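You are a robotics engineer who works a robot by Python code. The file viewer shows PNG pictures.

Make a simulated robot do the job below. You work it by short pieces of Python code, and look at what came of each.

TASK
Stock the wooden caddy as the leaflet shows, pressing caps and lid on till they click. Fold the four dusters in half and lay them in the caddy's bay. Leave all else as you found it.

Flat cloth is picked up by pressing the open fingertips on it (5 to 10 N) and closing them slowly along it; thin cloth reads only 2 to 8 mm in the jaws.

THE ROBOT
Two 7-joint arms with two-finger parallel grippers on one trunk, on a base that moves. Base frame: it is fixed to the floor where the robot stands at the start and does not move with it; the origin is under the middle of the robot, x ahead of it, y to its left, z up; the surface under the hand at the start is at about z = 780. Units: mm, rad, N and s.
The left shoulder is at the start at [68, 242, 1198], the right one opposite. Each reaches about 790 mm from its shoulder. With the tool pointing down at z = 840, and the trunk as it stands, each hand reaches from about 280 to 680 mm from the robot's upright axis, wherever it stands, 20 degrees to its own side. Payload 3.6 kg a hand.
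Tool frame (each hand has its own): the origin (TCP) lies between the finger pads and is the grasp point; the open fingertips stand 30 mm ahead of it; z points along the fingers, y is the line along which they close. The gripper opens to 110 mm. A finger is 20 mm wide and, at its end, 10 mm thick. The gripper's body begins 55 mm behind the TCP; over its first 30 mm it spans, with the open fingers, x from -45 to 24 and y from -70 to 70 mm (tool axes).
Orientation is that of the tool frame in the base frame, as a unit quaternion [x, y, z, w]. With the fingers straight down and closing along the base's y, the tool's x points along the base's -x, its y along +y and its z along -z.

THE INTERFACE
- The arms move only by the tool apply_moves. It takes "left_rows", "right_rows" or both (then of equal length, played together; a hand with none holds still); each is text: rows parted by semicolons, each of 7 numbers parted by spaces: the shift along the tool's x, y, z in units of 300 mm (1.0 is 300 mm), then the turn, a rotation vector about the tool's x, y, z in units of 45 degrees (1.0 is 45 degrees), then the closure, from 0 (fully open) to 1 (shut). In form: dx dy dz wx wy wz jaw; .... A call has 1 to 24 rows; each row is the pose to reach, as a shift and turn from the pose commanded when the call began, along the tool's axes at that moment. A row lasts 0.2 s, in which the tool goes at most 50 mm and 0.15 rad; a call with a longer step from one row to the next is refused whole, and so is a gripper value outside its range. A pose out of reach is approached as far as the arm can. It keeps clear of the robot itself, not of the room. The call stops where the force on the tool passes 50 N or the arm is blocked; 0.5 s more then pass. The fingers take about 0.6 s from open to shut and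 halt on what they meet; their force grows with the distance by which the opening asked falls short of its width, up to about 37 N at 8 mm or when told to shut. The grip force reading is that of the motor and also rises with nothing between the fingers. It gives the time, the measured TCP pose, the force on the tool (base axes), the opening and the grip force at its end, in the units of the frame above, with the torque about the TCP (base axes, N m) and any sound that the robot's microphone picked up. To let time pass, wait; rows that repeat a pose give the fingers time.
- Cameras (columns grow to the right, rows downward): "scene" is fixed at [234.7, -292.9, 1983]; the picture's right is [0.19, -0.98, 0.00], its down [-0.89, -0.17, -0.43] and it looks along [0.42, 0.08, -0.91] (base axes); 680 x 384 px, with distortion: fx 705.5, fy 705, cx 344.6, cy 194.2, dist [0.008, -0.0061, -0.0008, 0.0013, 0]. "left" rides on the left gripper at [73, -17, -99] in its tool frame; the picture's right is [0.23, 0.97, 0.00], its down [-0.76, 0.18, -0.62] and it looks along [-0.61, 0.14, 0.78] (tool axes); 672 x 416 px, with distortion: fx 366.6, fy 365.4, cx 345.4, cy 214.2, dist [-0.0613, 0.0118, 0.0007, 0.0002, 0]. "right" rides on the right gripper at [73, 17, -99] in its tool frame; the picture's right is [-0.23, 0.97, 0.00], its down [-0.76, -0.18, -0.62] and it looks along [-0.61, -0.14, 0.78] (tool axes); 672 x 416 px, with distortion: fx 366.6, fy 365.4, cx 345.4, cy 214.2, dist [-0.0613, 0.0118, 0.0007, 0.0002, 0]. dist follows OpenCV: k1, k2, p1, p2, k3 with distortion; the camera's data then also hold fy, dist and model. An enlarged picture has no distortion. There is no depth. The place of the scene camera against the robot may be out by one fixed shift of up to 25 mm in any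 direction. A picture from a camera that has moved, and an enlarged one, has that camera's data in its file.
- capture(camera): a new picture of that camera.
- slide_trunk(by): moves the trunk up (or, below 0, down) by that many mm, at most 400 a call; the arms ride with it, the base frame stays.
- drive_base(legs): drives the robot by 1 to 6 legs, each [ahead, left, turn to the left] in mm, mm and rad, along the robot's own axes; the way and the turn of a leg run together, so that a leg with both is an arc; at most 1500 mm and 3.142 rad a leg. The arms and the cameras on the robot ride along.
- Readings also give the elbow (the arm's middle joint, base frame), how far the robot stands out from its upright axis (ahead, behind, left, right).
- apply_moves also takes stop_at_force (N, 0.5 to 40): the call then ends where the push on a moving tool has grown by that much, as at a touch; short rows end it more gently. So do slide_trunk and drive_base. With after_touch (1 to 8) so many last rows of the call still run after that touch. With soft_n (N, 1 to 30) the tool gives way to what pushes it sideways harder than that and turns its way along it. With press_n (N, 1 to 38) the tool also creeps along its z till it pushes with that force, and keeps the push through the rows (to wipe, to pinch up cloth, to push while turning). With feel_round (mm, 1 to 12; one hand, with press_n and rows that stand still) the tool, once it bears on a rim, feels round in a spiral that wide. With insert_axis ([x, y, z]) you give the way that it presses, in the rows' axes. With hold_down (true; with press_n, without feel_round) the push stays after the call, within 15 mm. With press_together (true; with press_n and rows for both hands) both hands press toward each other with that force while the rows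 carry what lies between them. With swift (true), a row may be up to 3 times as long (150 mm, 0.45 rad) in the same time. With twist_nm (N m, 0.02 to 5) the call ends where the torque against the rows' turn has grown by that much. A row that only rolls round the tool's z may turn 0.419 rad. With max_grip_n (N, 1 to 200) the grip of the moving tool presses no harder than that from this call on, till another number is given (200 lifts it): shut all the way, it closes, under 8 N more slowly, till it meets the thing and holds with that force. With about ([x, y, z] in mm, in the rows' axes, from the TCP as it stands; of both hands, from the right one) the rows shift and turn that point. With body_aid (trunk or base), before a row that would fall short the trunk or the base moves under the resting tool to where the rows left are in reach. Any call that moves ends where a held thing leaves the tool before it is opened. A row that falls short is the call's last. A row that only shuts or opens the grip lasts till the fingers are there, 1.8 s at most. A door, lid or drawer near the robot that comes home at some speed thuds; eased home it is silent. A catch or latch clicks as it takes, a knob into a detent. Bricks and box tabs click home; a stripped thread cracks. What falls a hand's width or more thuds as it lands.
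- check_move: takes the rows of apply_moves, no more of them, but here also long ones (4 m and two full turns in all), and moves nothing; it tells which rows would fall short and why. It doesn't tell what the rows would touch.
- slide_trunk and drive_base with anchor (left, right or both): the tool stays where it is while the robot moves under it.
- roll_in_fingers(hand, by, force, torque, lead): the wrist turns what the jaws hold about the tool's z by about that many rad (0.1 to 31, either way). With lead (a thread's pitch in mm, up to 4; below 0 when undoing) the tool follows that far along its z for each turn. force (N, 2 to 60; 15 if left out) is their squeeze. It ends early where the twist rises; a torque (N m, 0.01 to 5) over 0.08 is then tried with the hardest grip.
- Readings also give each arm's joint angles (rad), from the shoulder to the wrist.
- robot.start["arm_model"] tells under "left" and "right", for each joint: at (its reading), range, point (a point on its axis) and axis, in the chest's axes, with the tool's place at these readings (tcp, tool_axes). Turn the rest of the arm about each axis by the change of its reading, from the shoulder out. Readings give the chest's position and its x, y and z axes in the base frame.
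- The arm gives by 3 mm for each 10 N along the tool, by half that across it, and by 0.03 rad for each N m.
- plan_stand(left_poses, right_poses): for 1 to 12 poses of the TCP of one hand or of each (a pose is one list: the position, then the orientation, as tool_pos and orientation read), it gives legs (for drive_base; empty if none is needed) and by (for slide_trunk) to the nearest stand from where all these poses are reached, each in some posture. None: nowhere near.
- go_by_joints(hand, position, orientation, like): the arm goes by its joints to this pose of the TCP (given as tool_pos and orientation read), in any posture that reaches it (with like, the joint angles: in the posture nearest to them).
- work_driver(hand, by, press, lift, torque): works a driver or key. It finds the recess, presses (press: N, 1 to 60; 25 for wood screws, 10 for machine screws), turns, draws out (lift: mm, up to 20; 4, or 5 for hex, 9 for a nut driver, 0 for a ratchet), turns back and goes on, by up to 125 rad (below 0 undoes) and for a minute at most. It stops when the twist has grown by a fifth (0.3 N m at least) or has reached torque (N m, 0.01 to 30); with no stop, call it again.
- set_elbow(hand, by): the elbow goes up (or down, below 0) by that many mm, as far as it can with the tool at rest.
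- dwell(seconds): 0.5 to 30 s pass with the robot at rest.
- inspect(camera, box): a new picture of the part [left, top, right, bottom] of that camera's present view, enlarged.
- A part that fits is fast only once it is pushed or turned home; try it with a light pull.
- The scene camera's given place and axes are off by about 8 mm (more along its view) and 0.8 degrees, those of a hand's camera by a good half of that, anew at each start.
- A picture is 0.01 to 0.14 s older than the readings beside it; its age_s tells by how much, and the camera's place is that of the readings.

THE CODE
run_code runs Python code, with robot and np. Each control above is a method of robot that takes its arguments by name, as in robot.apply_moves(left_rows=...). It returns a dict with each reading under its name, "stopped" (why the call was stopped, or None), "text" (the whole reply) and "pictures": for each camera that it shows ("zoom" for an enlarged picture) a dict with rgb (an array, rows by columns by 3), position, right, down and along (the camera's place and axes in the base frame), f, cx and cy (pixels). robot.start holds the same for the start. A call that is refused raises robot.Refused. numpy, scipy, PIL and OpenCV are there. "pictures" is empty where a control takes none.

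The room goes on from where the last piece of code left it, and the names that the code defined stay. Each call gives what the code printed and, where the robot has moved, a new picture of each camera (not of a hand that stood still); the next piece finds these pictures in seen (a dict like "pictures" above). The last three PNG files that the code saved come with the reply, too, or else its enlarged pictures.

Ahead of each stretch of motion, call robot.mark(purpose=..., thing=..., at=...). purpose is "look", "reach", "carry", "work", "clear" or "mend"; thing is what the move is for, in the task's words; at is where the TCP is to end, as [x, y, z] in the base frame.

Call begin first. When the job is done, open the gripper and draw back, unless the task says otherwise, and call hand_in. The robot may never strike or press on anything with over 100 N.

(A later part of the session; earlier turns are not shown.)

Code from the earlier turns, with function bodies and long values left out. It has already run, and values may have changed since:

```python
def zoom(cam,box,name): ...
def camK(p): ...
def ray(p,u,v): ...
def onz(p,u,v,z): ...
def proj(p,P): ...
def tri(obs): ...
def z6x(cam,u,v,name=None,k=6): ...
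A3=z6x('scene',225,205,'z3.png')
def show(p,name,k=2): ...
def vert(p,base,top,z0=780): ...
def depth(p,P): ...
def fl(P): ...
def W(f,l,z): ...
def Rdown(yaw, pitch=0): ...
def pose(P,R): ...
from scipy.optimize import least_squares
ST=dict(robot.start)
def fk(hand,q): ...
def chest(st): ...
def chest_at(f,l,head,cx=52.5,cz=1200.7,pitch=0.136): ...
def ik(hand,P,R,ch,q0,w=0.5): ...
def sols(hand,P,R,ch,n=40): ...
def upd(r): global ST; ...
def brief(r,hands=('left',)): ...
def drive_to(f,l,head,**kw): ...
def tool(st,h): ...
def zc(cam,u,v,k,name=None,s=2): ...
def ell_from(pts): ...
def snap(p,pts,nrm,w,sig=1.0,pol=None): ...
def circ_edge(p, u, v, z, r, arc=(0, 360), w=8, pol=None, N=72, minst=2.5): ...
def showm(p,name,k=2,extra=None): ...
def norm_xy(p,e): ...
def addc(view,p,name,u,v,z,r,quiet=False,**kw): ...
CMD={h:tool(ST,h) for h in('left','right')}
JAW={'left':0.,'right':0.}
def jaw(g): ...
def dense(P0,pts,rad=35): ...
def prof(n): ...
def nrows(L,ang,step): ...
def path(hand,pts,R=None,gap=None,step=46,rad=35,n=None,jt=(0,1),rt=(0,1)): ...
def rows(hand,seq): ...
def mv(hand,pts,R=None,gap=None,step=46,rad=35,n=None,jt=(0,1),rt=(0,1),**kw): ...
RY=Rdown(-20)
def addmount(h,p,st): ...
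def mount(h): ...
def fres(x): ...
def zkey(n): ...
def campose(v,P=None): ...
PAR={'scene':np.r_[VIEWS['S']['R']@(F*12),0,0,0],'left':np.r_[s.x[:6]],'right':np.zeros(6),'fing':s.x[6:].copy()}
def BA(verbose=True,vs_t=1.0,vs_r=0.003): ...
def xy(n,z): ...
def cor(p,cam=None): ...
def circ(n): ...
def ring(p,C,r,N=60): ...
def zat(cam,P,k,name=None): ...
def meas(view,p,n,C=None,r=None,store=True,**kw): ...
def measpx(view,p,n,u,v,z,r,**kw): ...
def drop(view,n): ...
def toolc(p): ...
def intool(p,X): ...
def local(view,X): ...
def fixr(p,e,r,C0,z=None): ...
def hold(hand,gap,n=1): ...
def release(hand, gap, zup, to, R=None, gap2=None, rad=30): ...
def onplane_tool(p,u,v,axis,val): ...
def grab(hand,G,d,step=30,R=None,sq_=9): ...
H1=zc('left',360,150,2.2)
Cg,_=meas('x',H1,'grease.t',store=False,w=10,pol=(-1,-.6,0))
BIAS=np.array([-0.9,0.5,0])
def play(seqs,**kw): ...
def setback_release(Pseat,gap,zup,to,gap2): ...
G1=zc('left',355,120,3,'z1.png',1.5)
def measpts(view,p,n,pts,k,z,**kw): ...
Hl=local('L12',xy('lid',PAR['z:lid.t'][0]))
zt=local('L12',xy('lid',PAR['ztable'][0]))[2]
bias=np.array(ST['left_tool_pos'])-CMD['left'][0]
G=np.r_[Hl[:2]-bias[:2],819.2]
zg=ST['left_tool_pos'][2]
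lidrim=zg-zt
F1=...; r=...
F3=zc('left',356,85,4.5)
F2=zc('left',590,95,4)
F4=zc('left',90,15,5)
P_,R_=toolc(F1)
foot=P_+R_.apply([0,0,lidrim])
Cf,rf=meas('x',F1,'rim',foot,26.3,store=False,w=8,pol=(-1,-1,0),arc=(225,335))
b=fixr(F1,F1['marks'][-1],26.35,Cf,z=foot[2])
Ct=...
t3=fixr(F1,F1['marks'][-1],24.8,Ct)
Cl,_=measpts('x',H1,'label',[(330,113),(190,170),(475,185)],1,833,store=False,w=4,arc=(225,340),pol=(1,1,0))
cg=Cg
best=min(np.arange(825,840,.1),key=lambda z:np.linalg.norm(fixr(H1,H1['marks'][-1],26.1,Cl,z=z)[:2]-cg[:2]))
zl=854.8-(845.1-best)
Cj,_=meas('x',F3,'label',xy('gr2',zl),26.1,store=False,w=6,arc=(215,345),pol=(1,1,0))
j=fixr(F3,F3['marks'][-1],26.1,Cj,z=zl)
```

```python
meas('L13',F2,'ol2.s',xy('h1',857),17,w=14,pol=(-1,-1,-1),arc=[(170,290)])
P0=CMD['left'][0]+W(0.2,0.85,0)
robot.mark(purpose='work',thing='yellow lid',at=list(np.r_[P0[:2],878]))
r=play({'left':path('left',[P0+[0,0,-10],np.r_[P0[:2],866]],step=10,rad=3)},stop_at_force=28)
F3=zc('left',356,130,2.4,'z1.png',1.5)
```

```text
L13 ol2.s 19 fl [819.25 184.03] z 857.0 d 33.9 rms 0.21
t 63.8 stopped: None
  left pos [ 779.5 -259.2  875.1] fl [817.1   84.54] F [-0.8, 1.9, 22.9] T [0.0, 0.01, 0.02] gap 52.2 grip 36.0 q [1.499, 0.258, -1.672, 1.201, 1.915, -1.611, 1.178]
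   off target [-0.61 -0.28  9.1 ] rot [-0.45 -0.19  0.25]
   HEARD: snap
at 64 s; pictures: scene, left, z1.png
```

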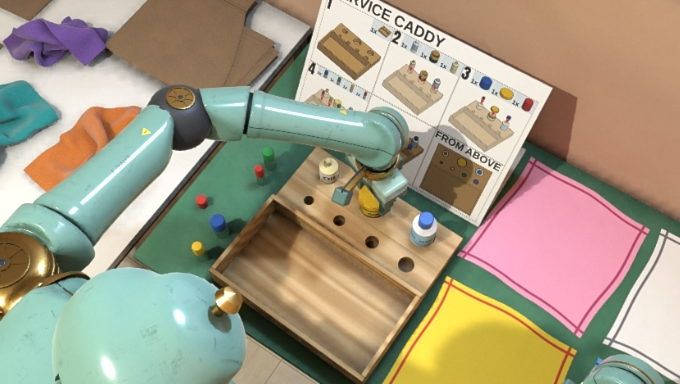

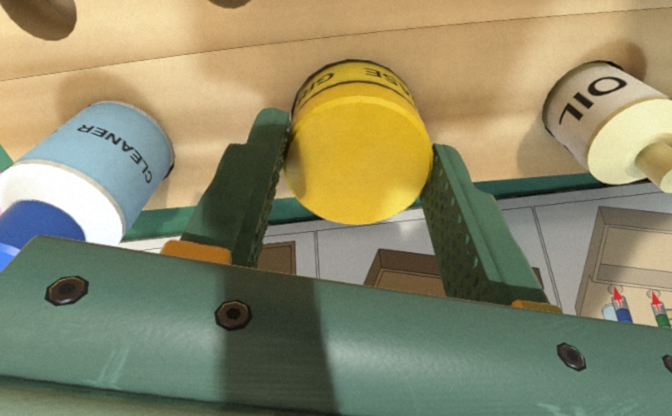

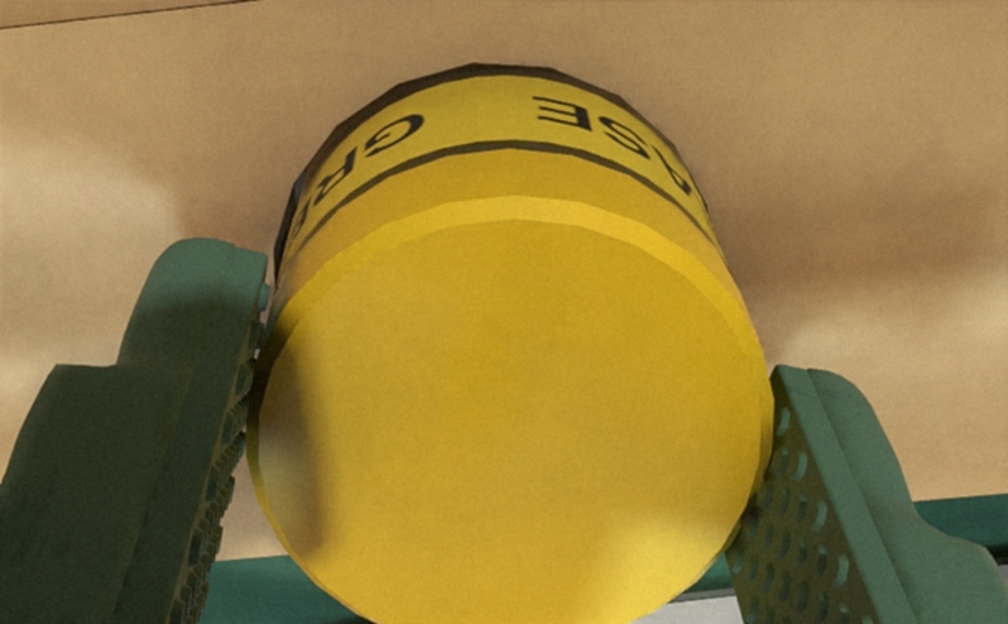

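```python
CMD['left']=(np.r_[P0[:2],866.],RY)
r=mv('left',[np.r_[P0[:2],882.]],n=2)
F3=zc('left',356,130,2.4,'z1.png',1.5)
```

```text
t 64.6 stopped: None
  left pos [ 779.1 -258.3  880.7] fl [816.37  85.2 ] F [0.4, -0.7, -1.1] T [-0.05, -0.03, 0.01] gap 51.8 grip 37.2 q [1.511, 0.269, -1.674, 1.227, 1.927, -1.625, 1.196]
   off target [-1.01  0.62 -1.3 ] rot [-0.15 -0.06  0.14]
at 65 s; pictures: scene, left, z1.png
```

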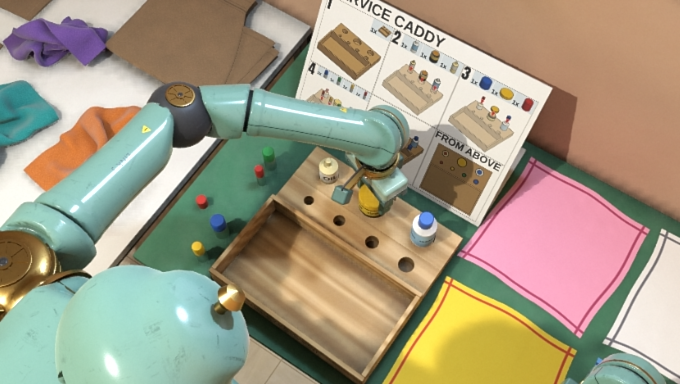

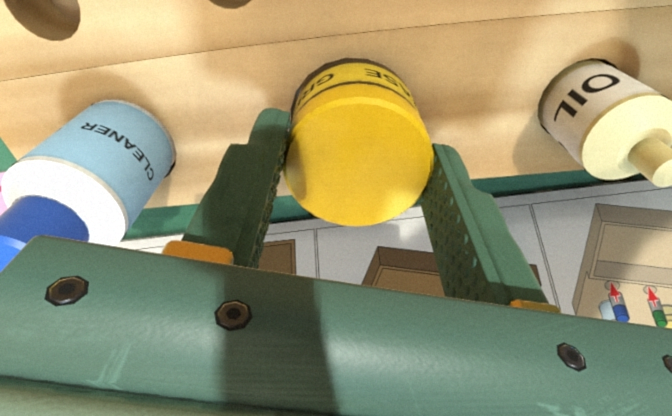

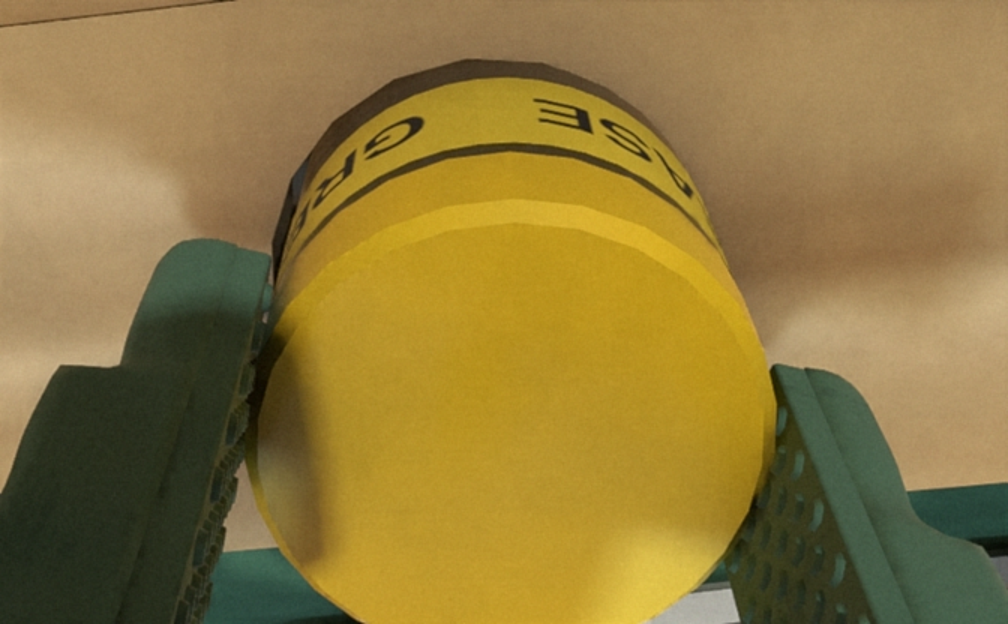

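```python
G=xy('redcap',855)-BIAS
sq=setback_release(np.r_[P0[:2],876.],64,945,[np.r_[G[:2],920],G],36)
robot.mark(purpose='reach',thing='red cap',at=list(np.r_[G[:2],820]))
r=play({'left':sq})
G1=zc('left',355,120,6,'z1.png',1.5)
```

```text
t 68.1 stopped: None
  left pos [737.9  52.4 853.1] fl [650.96 351.41] F [-0.3, 0.2, 0.2] T [-0.01, -0.01, 0.0] gap 36.7 grip 0.1 q [1.381, 1.251, -1.74, 2.108, 1.635, -1.445, 1.07]
   off target [-1.02  0.54 -1.9 ] rot [0.04 0.11 0.1 ]
at 68 s; pictures: scene, left, z1.png
```

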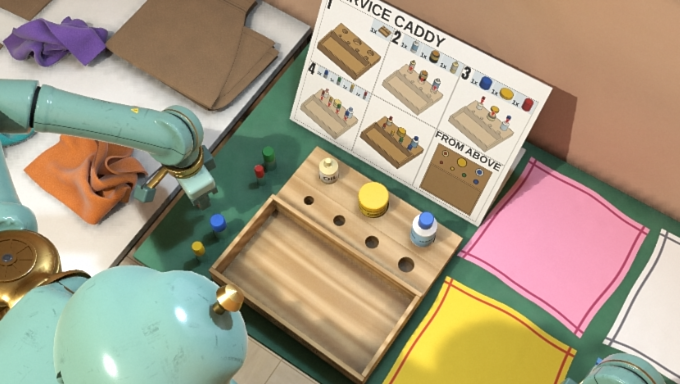

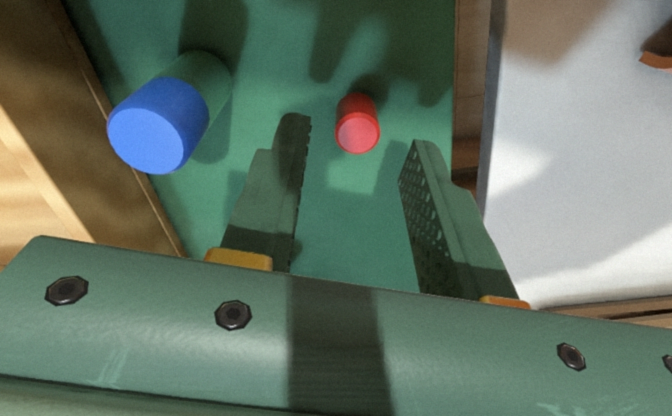

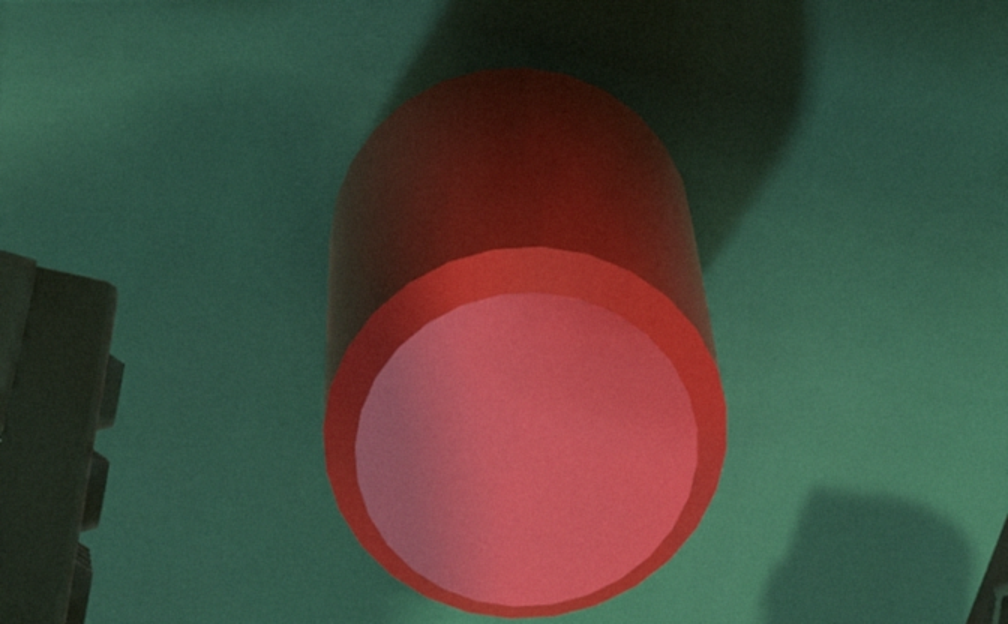

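```python
addmount('left',seen['left'],ST)
measpts('L14',G1,'redcap.t',[(530,293),(697,445),(356,455),(520,606)],1.5,810,w=3,pol=(0,-1,-1))
meas('L14',G1,'redcap.b',w=10,pol=(-1,0,0),arc=(215,335))
measpx('S',A3,'redcap.t',393/2,314/2,810,7.9,w=2.5,pol=(-1,-1,-1),arc=(-20,170))
G2=zc('left',160,120,3.5)
meas('L14',G2,'blue.t',w=14,pol=(-1,-1,-1),arc=(255,400))
showm(G2,'z1.png',1);showm(A3,'z2.png',1.5)
BA()
Hl=local('L14',xy('redcap',PAR['z:redcap.t'][0]));zt=local('L14',xy('redcap',PAR['ztable'][0]))[2];print(fl(Hl),Hl[2],zt)
```

```text
L14 redcap.t 72 fl [651.5  351.86] z 810.0 d 15.89 rms 0.23
L14 redcap.b 24 fl [651.21 351.85] z 786.9 d 18.8 rms 0.33
S redcap.t 38 fl [651.3  351.76] z 810.0 d 15.9 rms 0.06
L14 blue.t 28 fl [627.71 286.58] z 845.2 d 22.9 rms 0.27
worst [('S', 'p2', 0.24), ('S', 'bluecap.b', 0.17), ('L3', 'p2', 0.12), ('L2', 'p2', 0.11), ('S', 'h2', 0.11)]
scene [ 17.61 -10.25  12.21] [ 0.18 -0.    0.52]
left [-5.15  2.45  7.9 ] [-0.28  0.36  0.36]
 view L4 [-0.49  1.21 -0.39] [ 0.01 -0.02 -0.01]
 view L5 [-1.1   1.19 -0.99] [ 0.14  0.09 -0.03]
 view L6 [0.38 0.06 1.23] [ 0.1  -0.15 -0.02]
 view L7 [-0.59  0.05 -0.49] [ 0.14  0.   -0.08]
 view L8 [-0.13 -0.5  -0.67] [ 0.09 -0.11 -0.04]
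 view L9 [ 0.4  -0.63 -0.64] [-0.12 -0.02 -0.04]
{'zpen': 845.4, 'ztable': 786.9, 'z:bluecap.t': 805.7, 'z:cl2.s': 873.5, 'z:cleaner.s': 861.9, 'z:cleaner.t': 883.0, 'z:gr2.t': 855.5, 'z:grease.t': 845.0, 'zblock': 821.4, 'z:lid.t': 799.5, 'z:oil.s': 847.1, 'z:ol2.s': 857.4, 'z:redcap.t': 810.3}
{'blue': (627.1, 286.8), 'bluecap': (848.3, 304.4), 'cl2': (814.1, -20.3), 'cleaner': (876.2, 358.3), 'gr2': (816.4, 84.3), 'grease': (775.4, 354.7), 'green': (786.8, 296.9), 'h1': (818.9, 183.5), 'h2': (817.1, 83.7), 'h3': (815.3, -21.0), 'lid': (553.7, 348.0), 'oil': (693.9, 299.9), 'ol2': (819.3, 183.3), 'p1': (757.0, 184.5), 'p2': (755.8, 117.0), 'p3': (754.6, 46.0), 'p4': (753.3, -25.9), 'red': (749.1, 289.4), 'redcap': (651.1, 351.5), 'yellow': (569.8, 284.9)}
{'blue.t': 22.8, 'bluecap.b': 25.6, 'bluecap.t': 22.0, 'cl2.s': 41.8, 'cleaner.b': 41.8, 'cleaner.s': 42.1, 'cleaner.t': 14.1, 'gr2.t': 39.9, 'grease.t': 40.0, 'green.t': 19.0, 'h1': 36.2, 'h2': 54.0, 'h3': 44.1, 'lid.b': 52.7, 'lid.t': 49.6, 'oil.b': 33.6, 'oil.s': 33.9, 'ol2.s': 33.8, 'p1': 18.6, 'p2': 21.4, 'p3': 24.6, 'p4': 28.6, 'red.t': 13.1, 'redcap.b': 19.0, 'redcap.t': 15.8, 'yellow.t': 16.0}
[651.09 351.86] 810.9044043287713 787.4473972359806
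at 68 s; pictures: z1.png, z2.png
```

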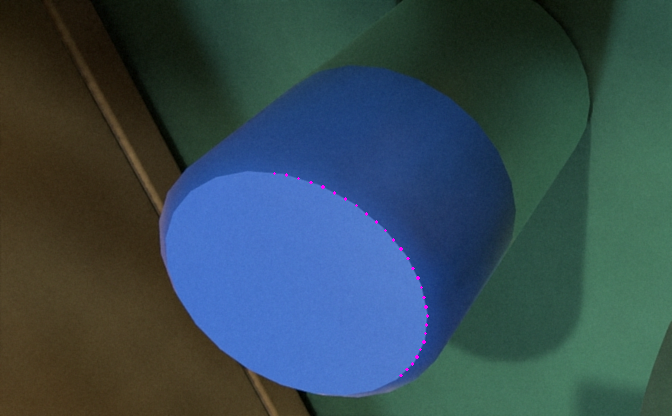

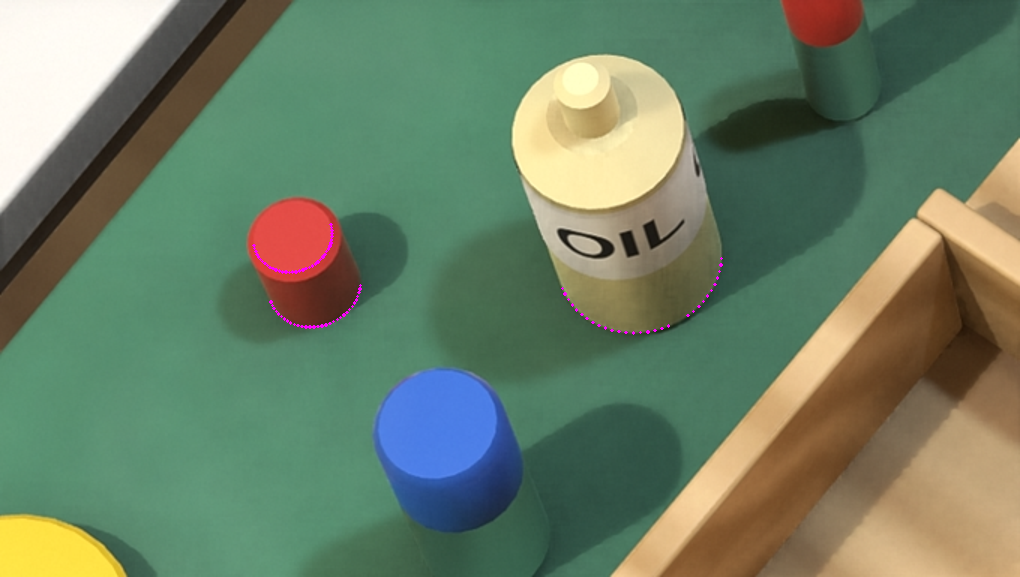

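```python
bias=np.array(ST['left_tool_pos'])-CMD['left'][0]
G=np.r_[Hl[:2]-bias[:2],824]
r=play({'left':grab('left',G,18.9,step=16,sq_=12)})
zg=ST['left_tool_pos'][2];rimz=zg-zt
if not r['stopped'] and 15<r['left_finger_gap']<21:
    T_=xy('ol2',0)-BIAS
    robot.mark(purpose='carry',thing='red cap',at=list(np.r_[T_[:2],898]))
    r=mv('left',[np.r_[G[:2],935],np.r_[T_[:2],941]],rad=45)
    F1=zc('left',356,115,3.6,'z1.png',2)
```

```text
t 69.8 stopped: None
  left pos [738.5  52.9 822.5] fl [651.3  352.12] F [-0.8, 0.0, 0.0] T [0.0, -0.09, 0.0] gap 18.0 grip 36.2 q [1.347, 1.21, -1.799, 2.046, 1.552, -1.346, 1.045]
   off target [-0.72  0.69 -1.5 ] rot [0.04 0.11 0.25]
t 72.3 stopped: None
  left pos [ 822.4 -170.3  939.5] fl [819.62 183.22] F [-0.2, 0.0, 0.5] T [0.01, -0.02, 0.0] gap 18.0 grip 36.9 q [1.625, 0.557, -1.662, 1.45, 2.042, -1.714, 1.148]
   off target [-0.64  0.31 -1.5 ] rot [-0.06  0.15 -0.01]
at 72 s; pictures: scene, left, z1.png
```

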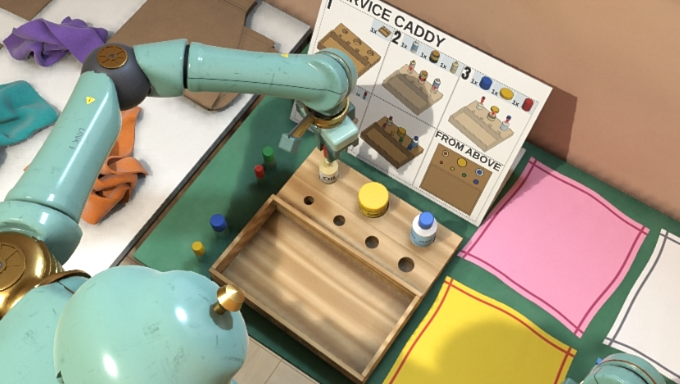

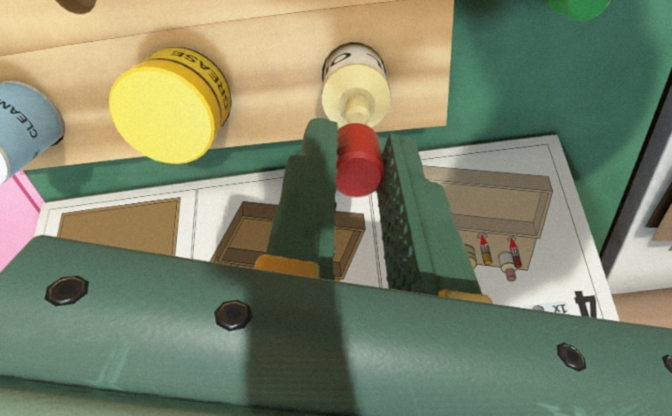

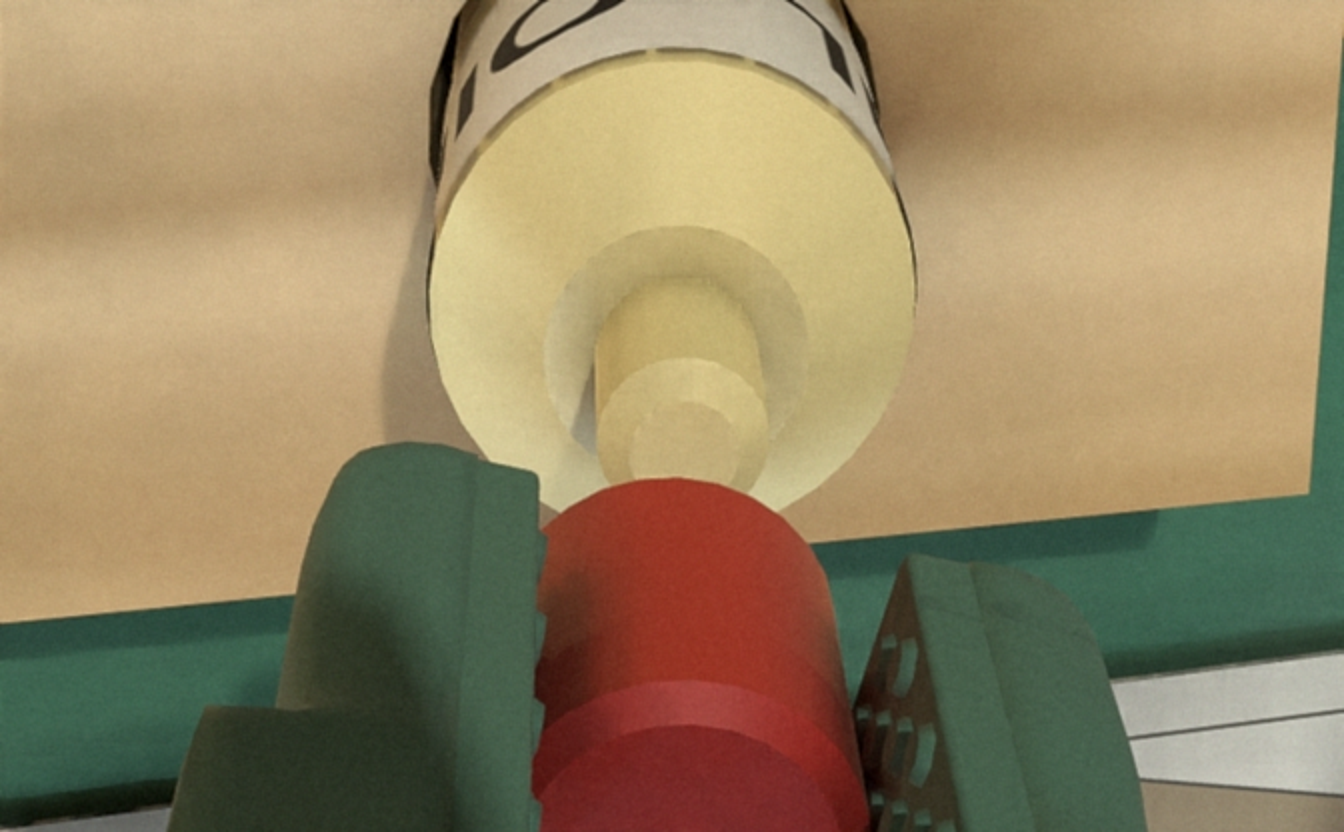

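```python
addmount('left',seen['left'],ST)
Cs,_=measpts('x',F1,'sh',[(680,61),(916,300),(431,320),(800,505)],2,857.3,store=False,w=2.5,arc=[(-10,55),(130,190)],pol=(0,-1,-1));s3=fixr(F1,F1['marks'][-1],16.95,Cs);print('shoulder',fl(s3),s3[2])
P_,R_=toolc(F1);foot=P_+R_.apply([0,0,rimz])
Cf,rf=meas('x',F1,'rim',foot,9.5,store=False,w=8,pol=(0,1,1),arc=(220,345))
b=fixr(F1,F1['marks'][-1],9.45,Cf,z=foot[2]);print('rim',fl(b),b[2],intool(F1,b))
d=(Cs+s3)/2-b;d[2]=0;print(fl(d))
if np.linalg.norm(d)<2.5:
    P0=CMD['left'][0]+d
    robot.mark(purpose='work',thing='red cap',at=list(np.r_[P0[:2],898]))
    r=play({'left':path('left',[P0+[0,0,-10],np.r_[P0[:2],885]],step=10,rad=3)},stop_at_force=22)
    F3=zc('left',356,130,3,'z1.png',1.5)
```

```text
x sh 23 fl [820.2  184.14] z 857.3 d 34.0 rms 0.36
shoulder [820.   184.15] 857.7834642270265
x rim 24 fl [819.65 182.46] z 904.8 d 18.37 rms 0.48
rim [819.94 182.35] 904.7658423477556 [-0.58 -0.73 35.05]
[0.16 1.8 ]
t 75.1 stopped: stopped in row 8 (left hand): the force on the tool changed by as much as was asked; the commanded pose now lies on the row's line, as far along as the tool got
  left pos [ 823.6 -168.4  900.9] fl [819.93 185.44] F [-0.4, -0.1, -0.3] T [-0.04, 0.0, 0.01] gap 18.0 grip 37.0 q [1.545, 0.548, -1.66, 1.415, 1.95, -1.639, 1.101]
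   off target [-0.33  0.63 15.9 ] rot [-0.4  -0.08 -0.01]
   HEARD: snap
at 75 s; pictures: scene, left, z1.png
```

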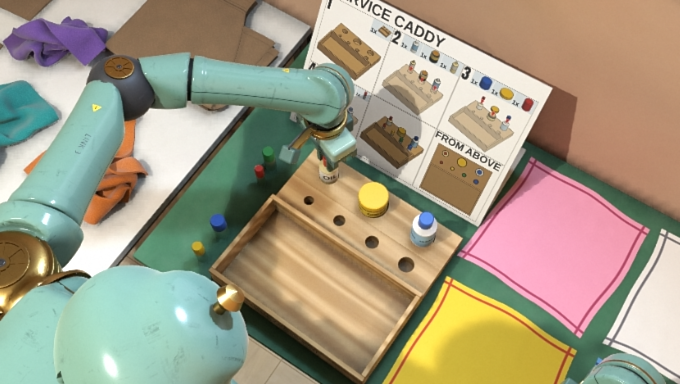

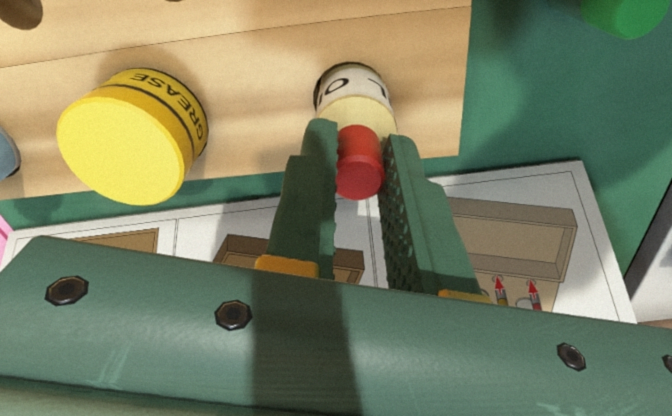

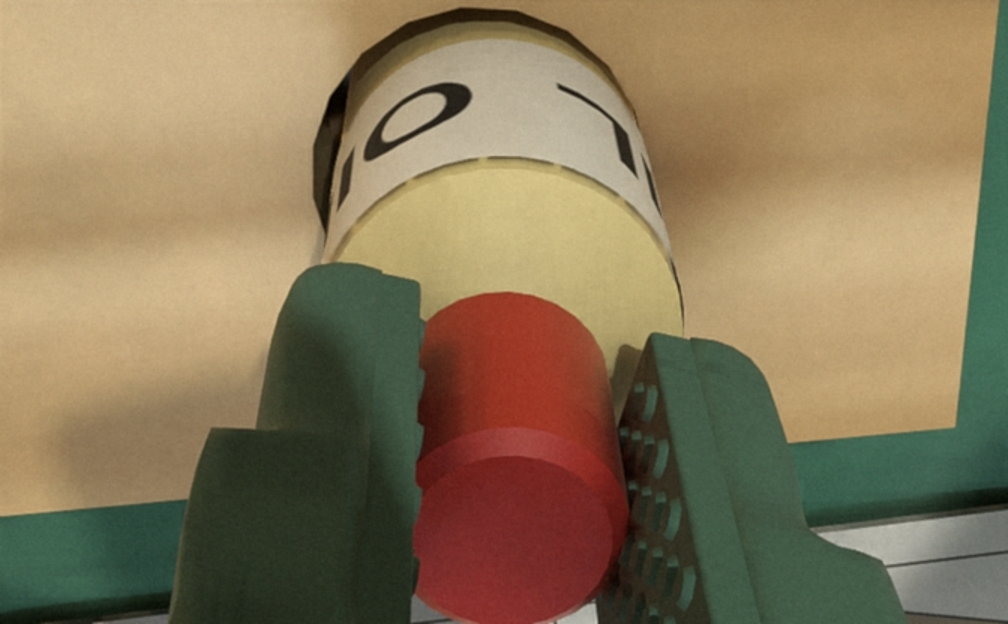

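```python
P_,R_=toolc(F3)
Cs,_=measpts('x',F3,'sh',[(510,167),(350,232),(655,240),(420,183)],1.5,860,store=False,w=2,arc=[(205,350)],pol=(-1,-1,-1))
e=F3['marks'][-1]
for z in (857.5,859,860.5,862): print(z,intool(F3,fixr(F3,e,16.95,Cs,z=z)))
Cf,rf=meas('x',F3,'rim',P_+R_.apply([-.5,-.7,34]),9.5,store=False,w=8,pol=(0,1,1),arc=(220,345))
for dz in (33,34,35): print(dz,intool(F3,fixr(F3,F3['marks'][-1],9.45,Cf,z=P_[2]-dz)))
print(CMD['left'][0])
```

```text
x sh 19 fl [819.81 184.6 ] z 860.0 d 33.7 rms 0.5
857.5 [-0.91 -0.25 43.44]
859 [-0.42 -0.48 41.94]
860.5 [ 0.08 -0.72 40.44]
862 [ 0.57 -0.95 38.93]
x rim 23 fl [820.53 184.55] z 866.9 d 18.96 rms 0.15
33 [-0.21 -0.63 33.  ]
34 [-0.64 -0.46 34.01]
35 [-1.07 -0.3  35.01]
[ 823.93 -169.03  901.  ]
at 75 s; pictures: none, as the robot has not moved
```

```python
r=mv('left',[CMD['left'][0]+[0,0,5]],n=1)
F4=zc('left',356,130,3,'z1.png',1.5)
```

```text
t 75.7 stopped: None
  left pos [ 822.8 -168.5  905.4] fl [819.24 185.02] F [-0.8, -1.1, -0.9] T [-0.08, 0.01, 0.0] gap 18.0 grip 36.9 q [1.555, 0.546, -1.662, 1.419, 1.967, -1.655, 1.11]
   off target [-1.13  0.53 -0.6 ] rot [-0.11  0.04 -0.01]
at 76 s; pictures: scene, left, z1.png
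```

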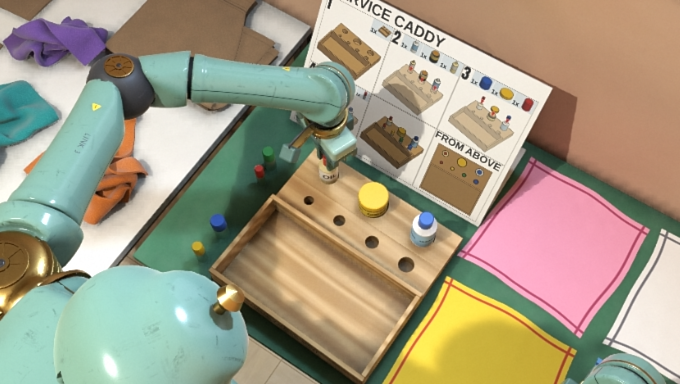

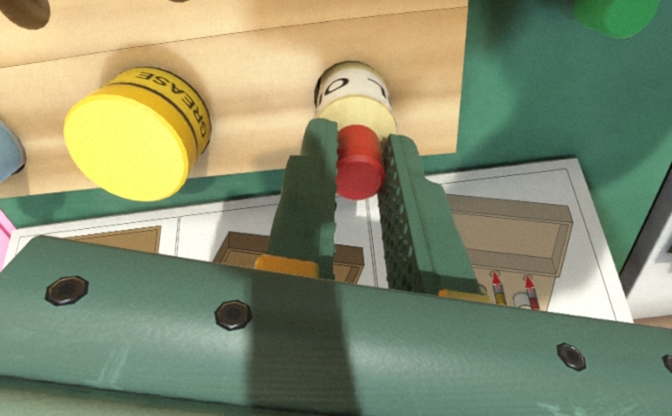

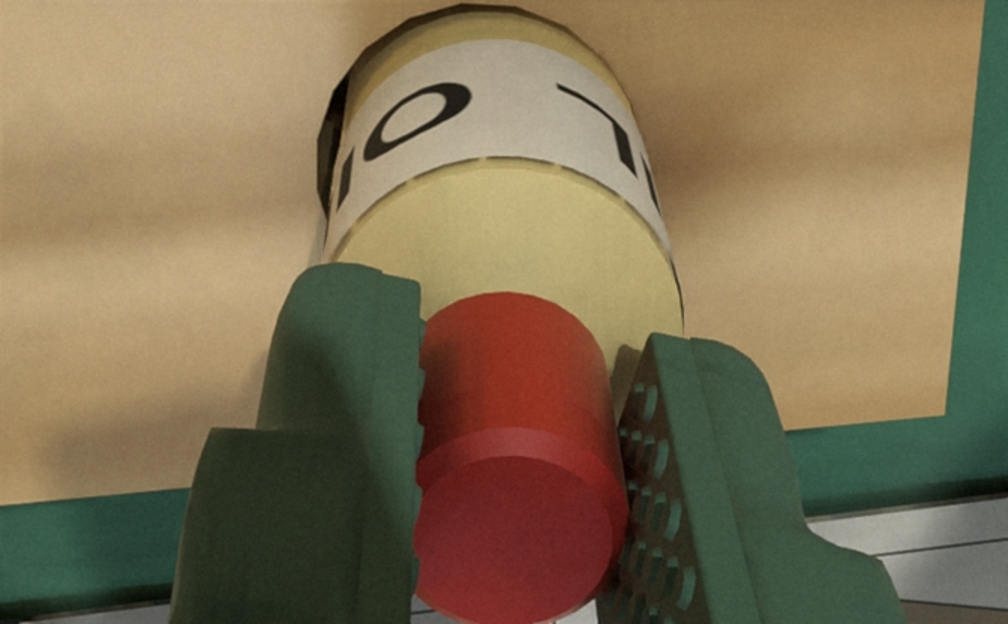

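```python
BIAS=np.array([-0.8,0.65,-1.0])
def fetch(sq_first,name,d,hole,label):
    global G,zg
    r=play({'left':sq_first})
    zg=ST['left_tool_pos'][2]
    if r['stopped'] or not(d-3<r['left_finger_gap']<d+1.5): print('NOT HELD');return
    T_=xy(hole,0)-BIAS
    robot.mark(purpose='carry',thing=label,at=list(np.r_[T_[:2],857]))
    r=mv('left',[np.r_[G[:2],940],np.r_[T_[:2],935],np.r_[T_[:2],896]],rad=25)
    return zc('left',356,100,4.5,'z1.png',1.5)
def tail(hand,sq,G,d):
    keep=CMD[hand],JAW[hand];CMD[hand]=sq[-1][:2];JAW[hand]=sq[-1][2]
    out=sq+grab(hand,G,d,step=28);CMD[hand],JAW[hand]=keep;return out
G=xy('blue',847)-BIAS
sq=tail('left',setback_release(np.r_[P0[:2],900.3],32,945,[np.r_[G[:2],925],np.r_[G[:2],888]],40),G,26)
print(len(sq))
robot.mark(purpose='reach',thing='blue stick',at=list(G))
F1=fetch(sq,'blue',26,'p4','blue stick')
```

```text
14
t 79.5 stopped: None
  left pos [689.5   4.2 847.5] fl [626.68 287.57] F [-0.1, 1.3, 2.0] T [0.02, 0.0, 0.0] gap 25.6 grip 32.2 q [1.377, 1.105, -1.791, 2.208, 1.564, -1.492, 1.349]
   off target [-0.9   1.52 -0.5 ] rot [-0.17  0.19 -0.01]
t 82.3 stopped: None
  left pos [ 675.4 -334.1  895.9] fl [753.05 -26.56] F [0.1, 0.3, -2.4] T [-0.03, 0.02, 0.01] gap 25.6 grip 32.0 q [1.534, 0.021, -1.7, 1.23, 1.955, -1.667, 1.459]
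   off target [-1.32  0.1  -0.1 ] rot [ 0.04  0.11 -0.11]
at 82 s; pictures: scene, left, z1.png
```

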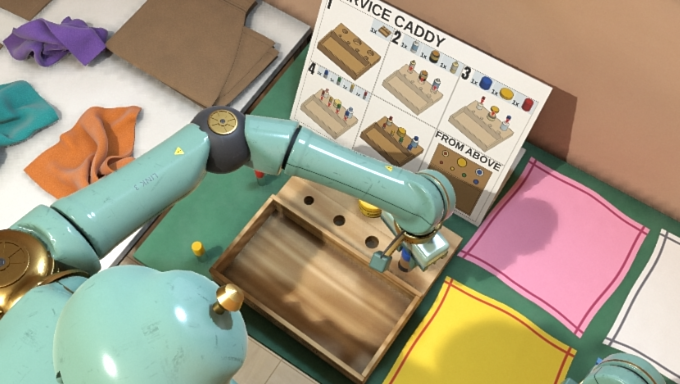

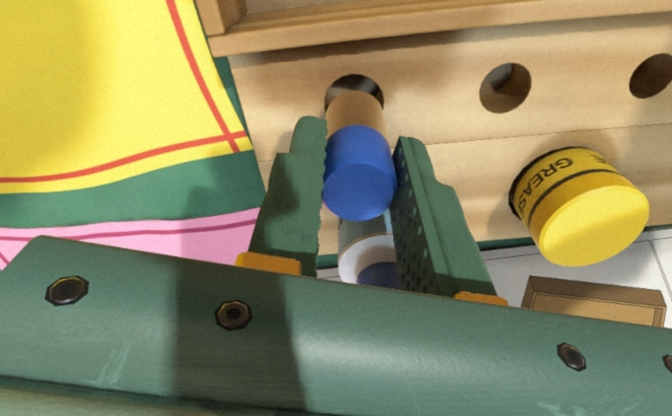

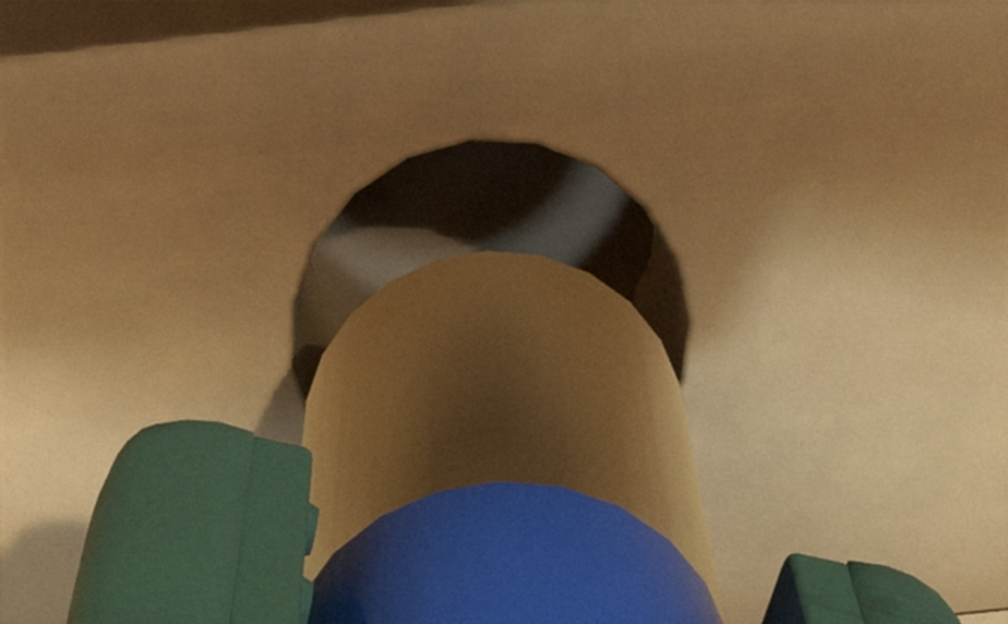

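```python
def align(view,F1,hole,d,others=(),polf=(-1,-1,-.5)):
    for o in others:
        b=zat('left',xy(o,821.4),5);meas(view,b,o,w=10,pol=(1,1,.6))
    meas(view,F1,hole,w=8,pol=(1,1,.3),arc=(190,365))
    P_,R_=toolc(F1);foot=P_+R_.apply([-.3,-.5,zg-787.2])
    Cf,rf=meas('x',F1,'foot',foot,d/2,store=False,w=8,arc=(215,345),pol=polf)
    b=fixr(F1,F1['marks'][-1],d/2,Cf,z=foot[2])
    BA(False);H=local(view,xy(hole,PAR['zblock'][0]))
    print('hole',fl(H),H[2],'foot',fl(b),b[2],intool(F1,b));showm(F1,'z1.png',1.2)
    dd=H-b;dd[2]=0;print('corr',fl(dd));return dd
def insert(dd):
    global P0
    P0=CMD['left'][0]+dd
    return play({'left':path('left',[P0+[0,0,-8],np.r_[P0[:2],854.5]],step=12,rad=3)},stop_at_force=6)
addmount('left',seen['left'],ST)
dd=align('L15',F1,'p4',26.2,('p3',))
if np.linalg.norm(dd)<2.5: r=insert(dd)
```

```text
L15 p3 70 fl [753.64  45.21] z 821.4 d 24.49 rms 0.58
L15 p4 31 fl [752.62 -26.48] z 821.4 d 28.73 rms 0.65
x foot 20 fl [753.66 -26.75] z 835.7 d 25.86 rms 0.34
hole [752.63 -26.45] 821.0832066302244 foot [753.85 -26.81] 835.7474443784427 [-0.76 -0.15 60.3 ]
corr [-1.22  0.36]
t 84.8 stopped: stopped in row 5 (left hand): the force on the tool changed by as much as was asked; the commanded pose now lies on the row's line, as far along as the tool got
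  left pos [ 675.4 -333.5  858.1] fl [752.8  -26.02] F [0.2, 0.1, -1.0] T [0.03, -0.02, 0.01] gap 25.6 grip 32.1 q [1.459, 0.002, -1.716, 1.168, 1.873, -1.606, 1.407]
   off target [-0.36 -0.13  3.6 ] rot [ 0.    0.   -0.11]
at 85 s; pictures: scene, left, z1.png
```

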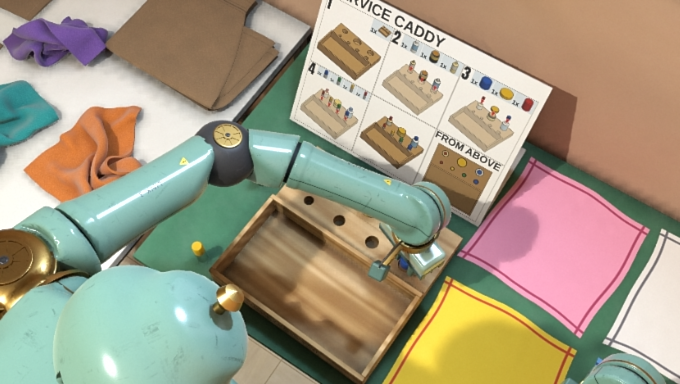

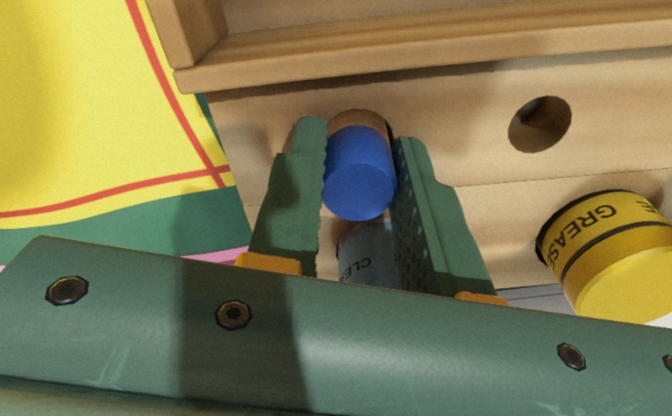

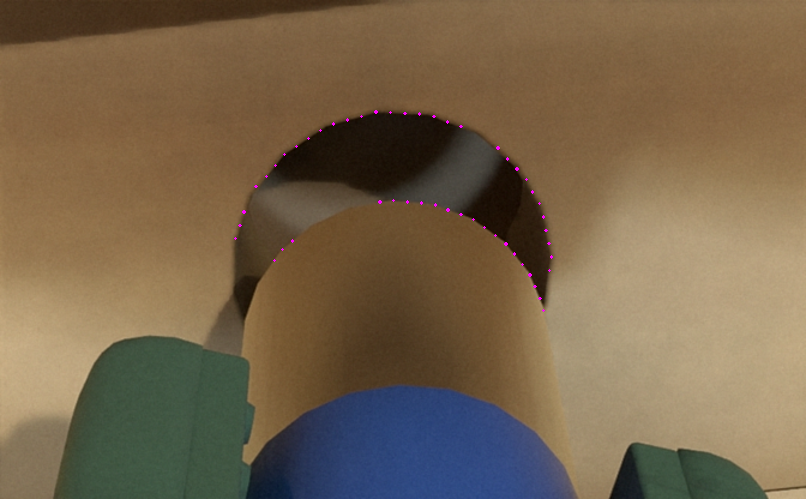

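```python
def next_stick(gap_rel,name,d,hole,zup=940):
    global G
    G=xy(name,847)-BIAS
    sq=tail('left',release('left',gap_rel,zup,[np.r_[G[:2],zup-10],np.r_[G[:2],888]],RY,d+14),G,d)
    robot.mark(purpose='reach',thing=name+' stick',at=list(G))
    return fetch(sq,name,d,hole,name+' stick')
F1=next_stick(38,'green',22,'p3',945)
```

```text
t 89.3 stopped: None
  left pos [839.  -52.8 847.3] fl [786.4  297.14] F [0.2, 0.7, -0.1] T [-0.02, -0.02, 0.0] gap 21.6 grip 29.5 q [1.386, 0.838, -1.616, 1.555, 1.801, -1.529, 0.925]
   off target [-1.04  1.06 -0.7 ] rot [ 0.    0.   -0.11]
t 91.6 stopped: None
  left pos [ 707.3 -268.6  895.9] fl [755.17  46.26] F [-0.2, 0.2, -1.8] T [-0.03, -0.01, 0.0] gap 21.6 grip 30.0 q [1.525, 0.255, -1.681, 1.463, 1.92, -1.674, 1.461]
   off target [-0.08  0.7  -0.1 ] rot [-0.17  0.19 -0.11]
at 92 s; pictures: scene, left, z1.png
```

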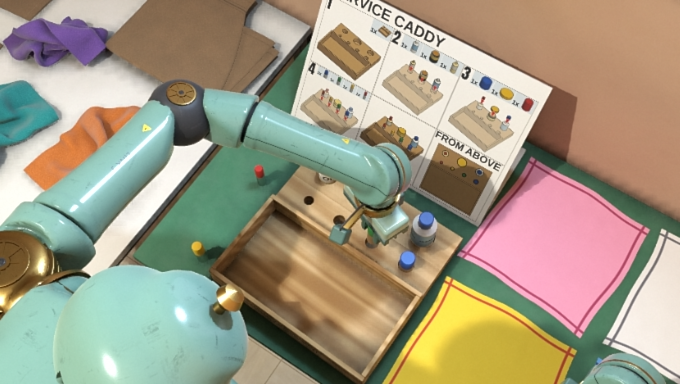

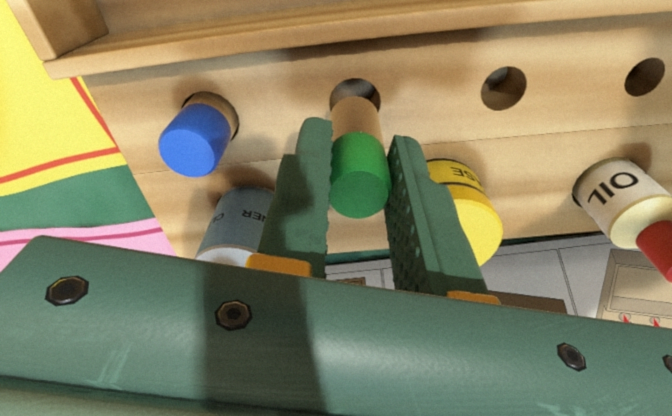

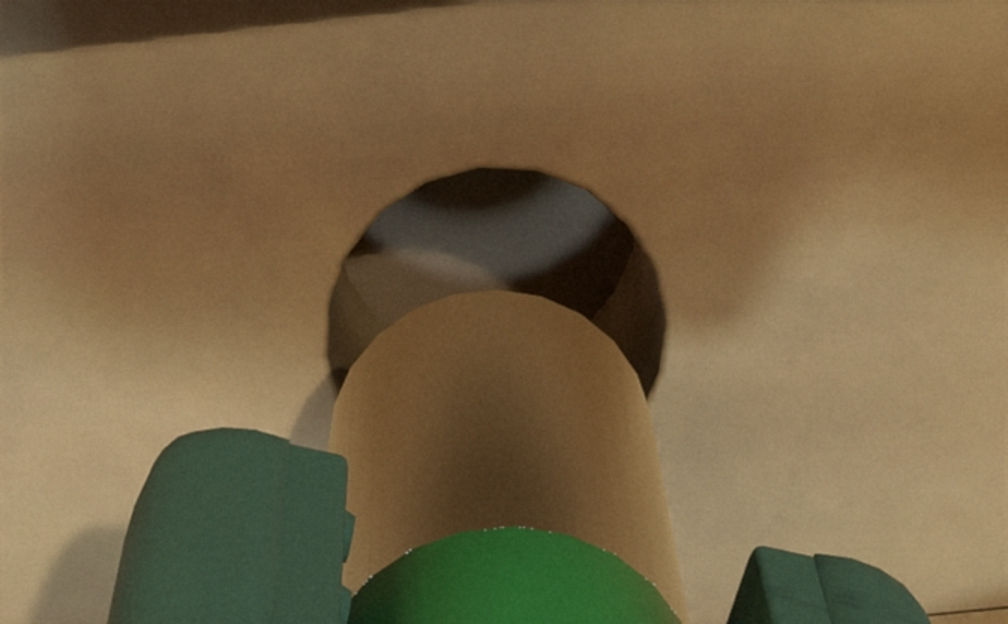

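```python
addmount('left',seen['left'],ST)
dd=align('L16',F1,'p3',22.1,('p2','p1'),polf=(-1,-.5,0))
if np.linalg.norm(dd)<3: r=insert(dd)
```

```text
L16 p2 71 fl [755.17 116.45] z 821.4 d 21.42 rms 0.56
L16 p1 65 fl [756.3  183.62] z 821.4 d 18.41 rms 0.67
L16 p3 33 fl [754.08  46.16] z 821.4 d 24.51 rms 0.68
x foot 26 fl [755.97  45.22] z 835.6 d 21.92 rms 0.25
hole [754.56  46.1 ] 819.9136118435545 foot [756.07  45.19] 835.6326556080653 [-1.22 -0.23 60.1 ]
corr [-1.51  0.91]
t 93.5 stopped: None
  left pos [ 705.9 -267.3  857.2] fl [753.36  46.87] F [0.5, -0.7, 4.1] T [-0.08, -0.14, -0.01] gap 21.6 grip 30.3 q [1.447, 0.241, -1.695, 1.412, 1.827, -1.611, 1.414]
   off target [-0.48  0.55  2.7 ] rot [-0.21  0.09 -0.11]
at 94 s; pictures: scene, left, z1.png
```

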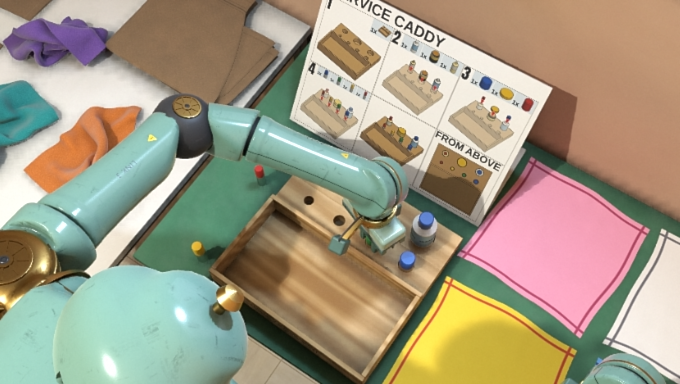

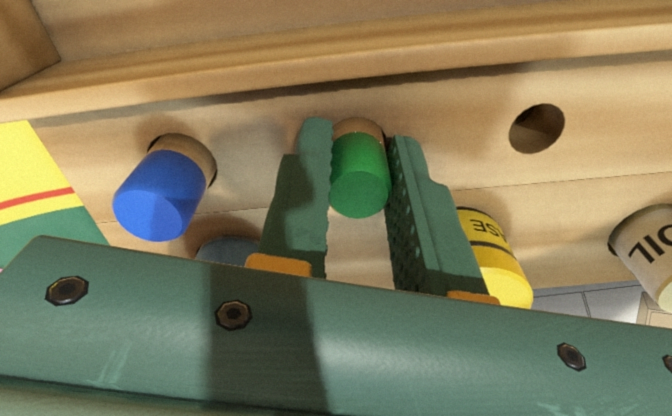

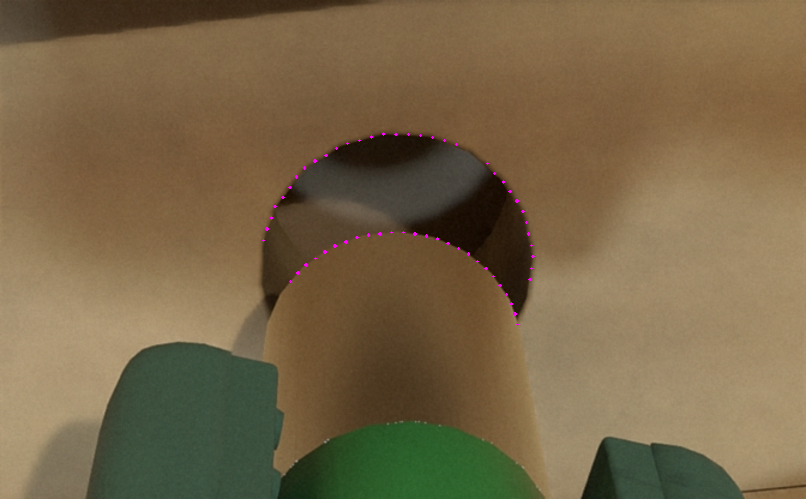

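```python
G=xy('yellow',847)-BIAS
sq=tail('left',release('left',34,925,[np.r_[G[:2],905],np.r_[G[:2],885]],RY,32),G,18.5)
print(robot.check_move(left_rows=rows('left',sq))['text'])
for z in (847,885,905,925,940): print(z,ik('left',np.r_[G[:2],z],RY,chest(ST),ST['left_joint angles'])[:2])
```

```text
every row is in reach
847 (array([ 1.29,  1.16, -1.8 ,  2.38,  1.44, -1.54,  1.5 ]), np.float64(0.0012994054650537945))
885 (array([ 1.37,  1.2 , -1.75,  2.46,  1.59, -1.63,  1.53]), np.float64(0.001444094416548088))
905 (array([ 1.66,  1.18, -1.99,  2.46,  1.66, -1.55,  1.52]), np.float64(6.8207684965016515))
925 (array([ 1.85,  1.16, -2.12,  2.46,  1.74, -1.51,  1.49]), np.float64(13.352959503881275))
940 (array([ 1.93,  1.16, -2.15,  2.46,  1.81, -1.52,  1.48]), np.float64(17.383340489897193))
at 94 s; pictures: scene
```

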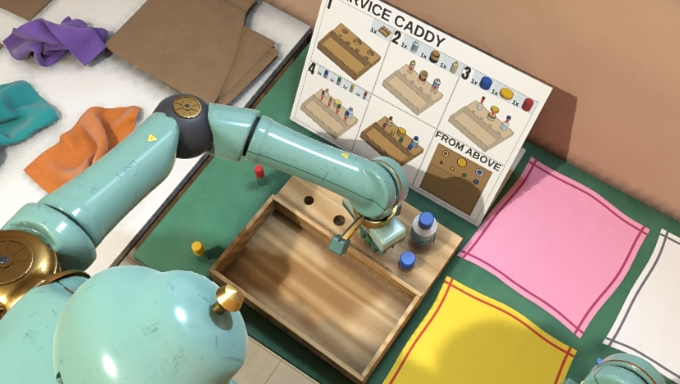

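```python
sq=release('left',34,925,[np.r_[G[:2],905]+W(15,0,0),np.r_[G[:2],887]],RY,32)
print(robot.check_move(left_rows=rows('left',sq))['text'])
robot.mark(purpose='reach',thing='yellow stick',at=list(G))
r=play({'left':sq})
G1=zc('left',355,115,6,'z1.png',1.5)
```

```text
every row is in reach
t 96.8 stopped: None
  left pos [636.4  25.7 886.7] fl [569.44 285.31] F [-0.4, 0.3, 0.0] T [-0.02, -0.02, 0.0] gap 33.5 grip 0.1 q [1.442, 1.204, -1.831, 2.471, 1.578, -1.6, 1.532]
   off target [-0.85  1.18 -0.3 ] rot [-0.04 -0.11 -0.11]
at 97 s; pictures: scene, left, z1.png
```

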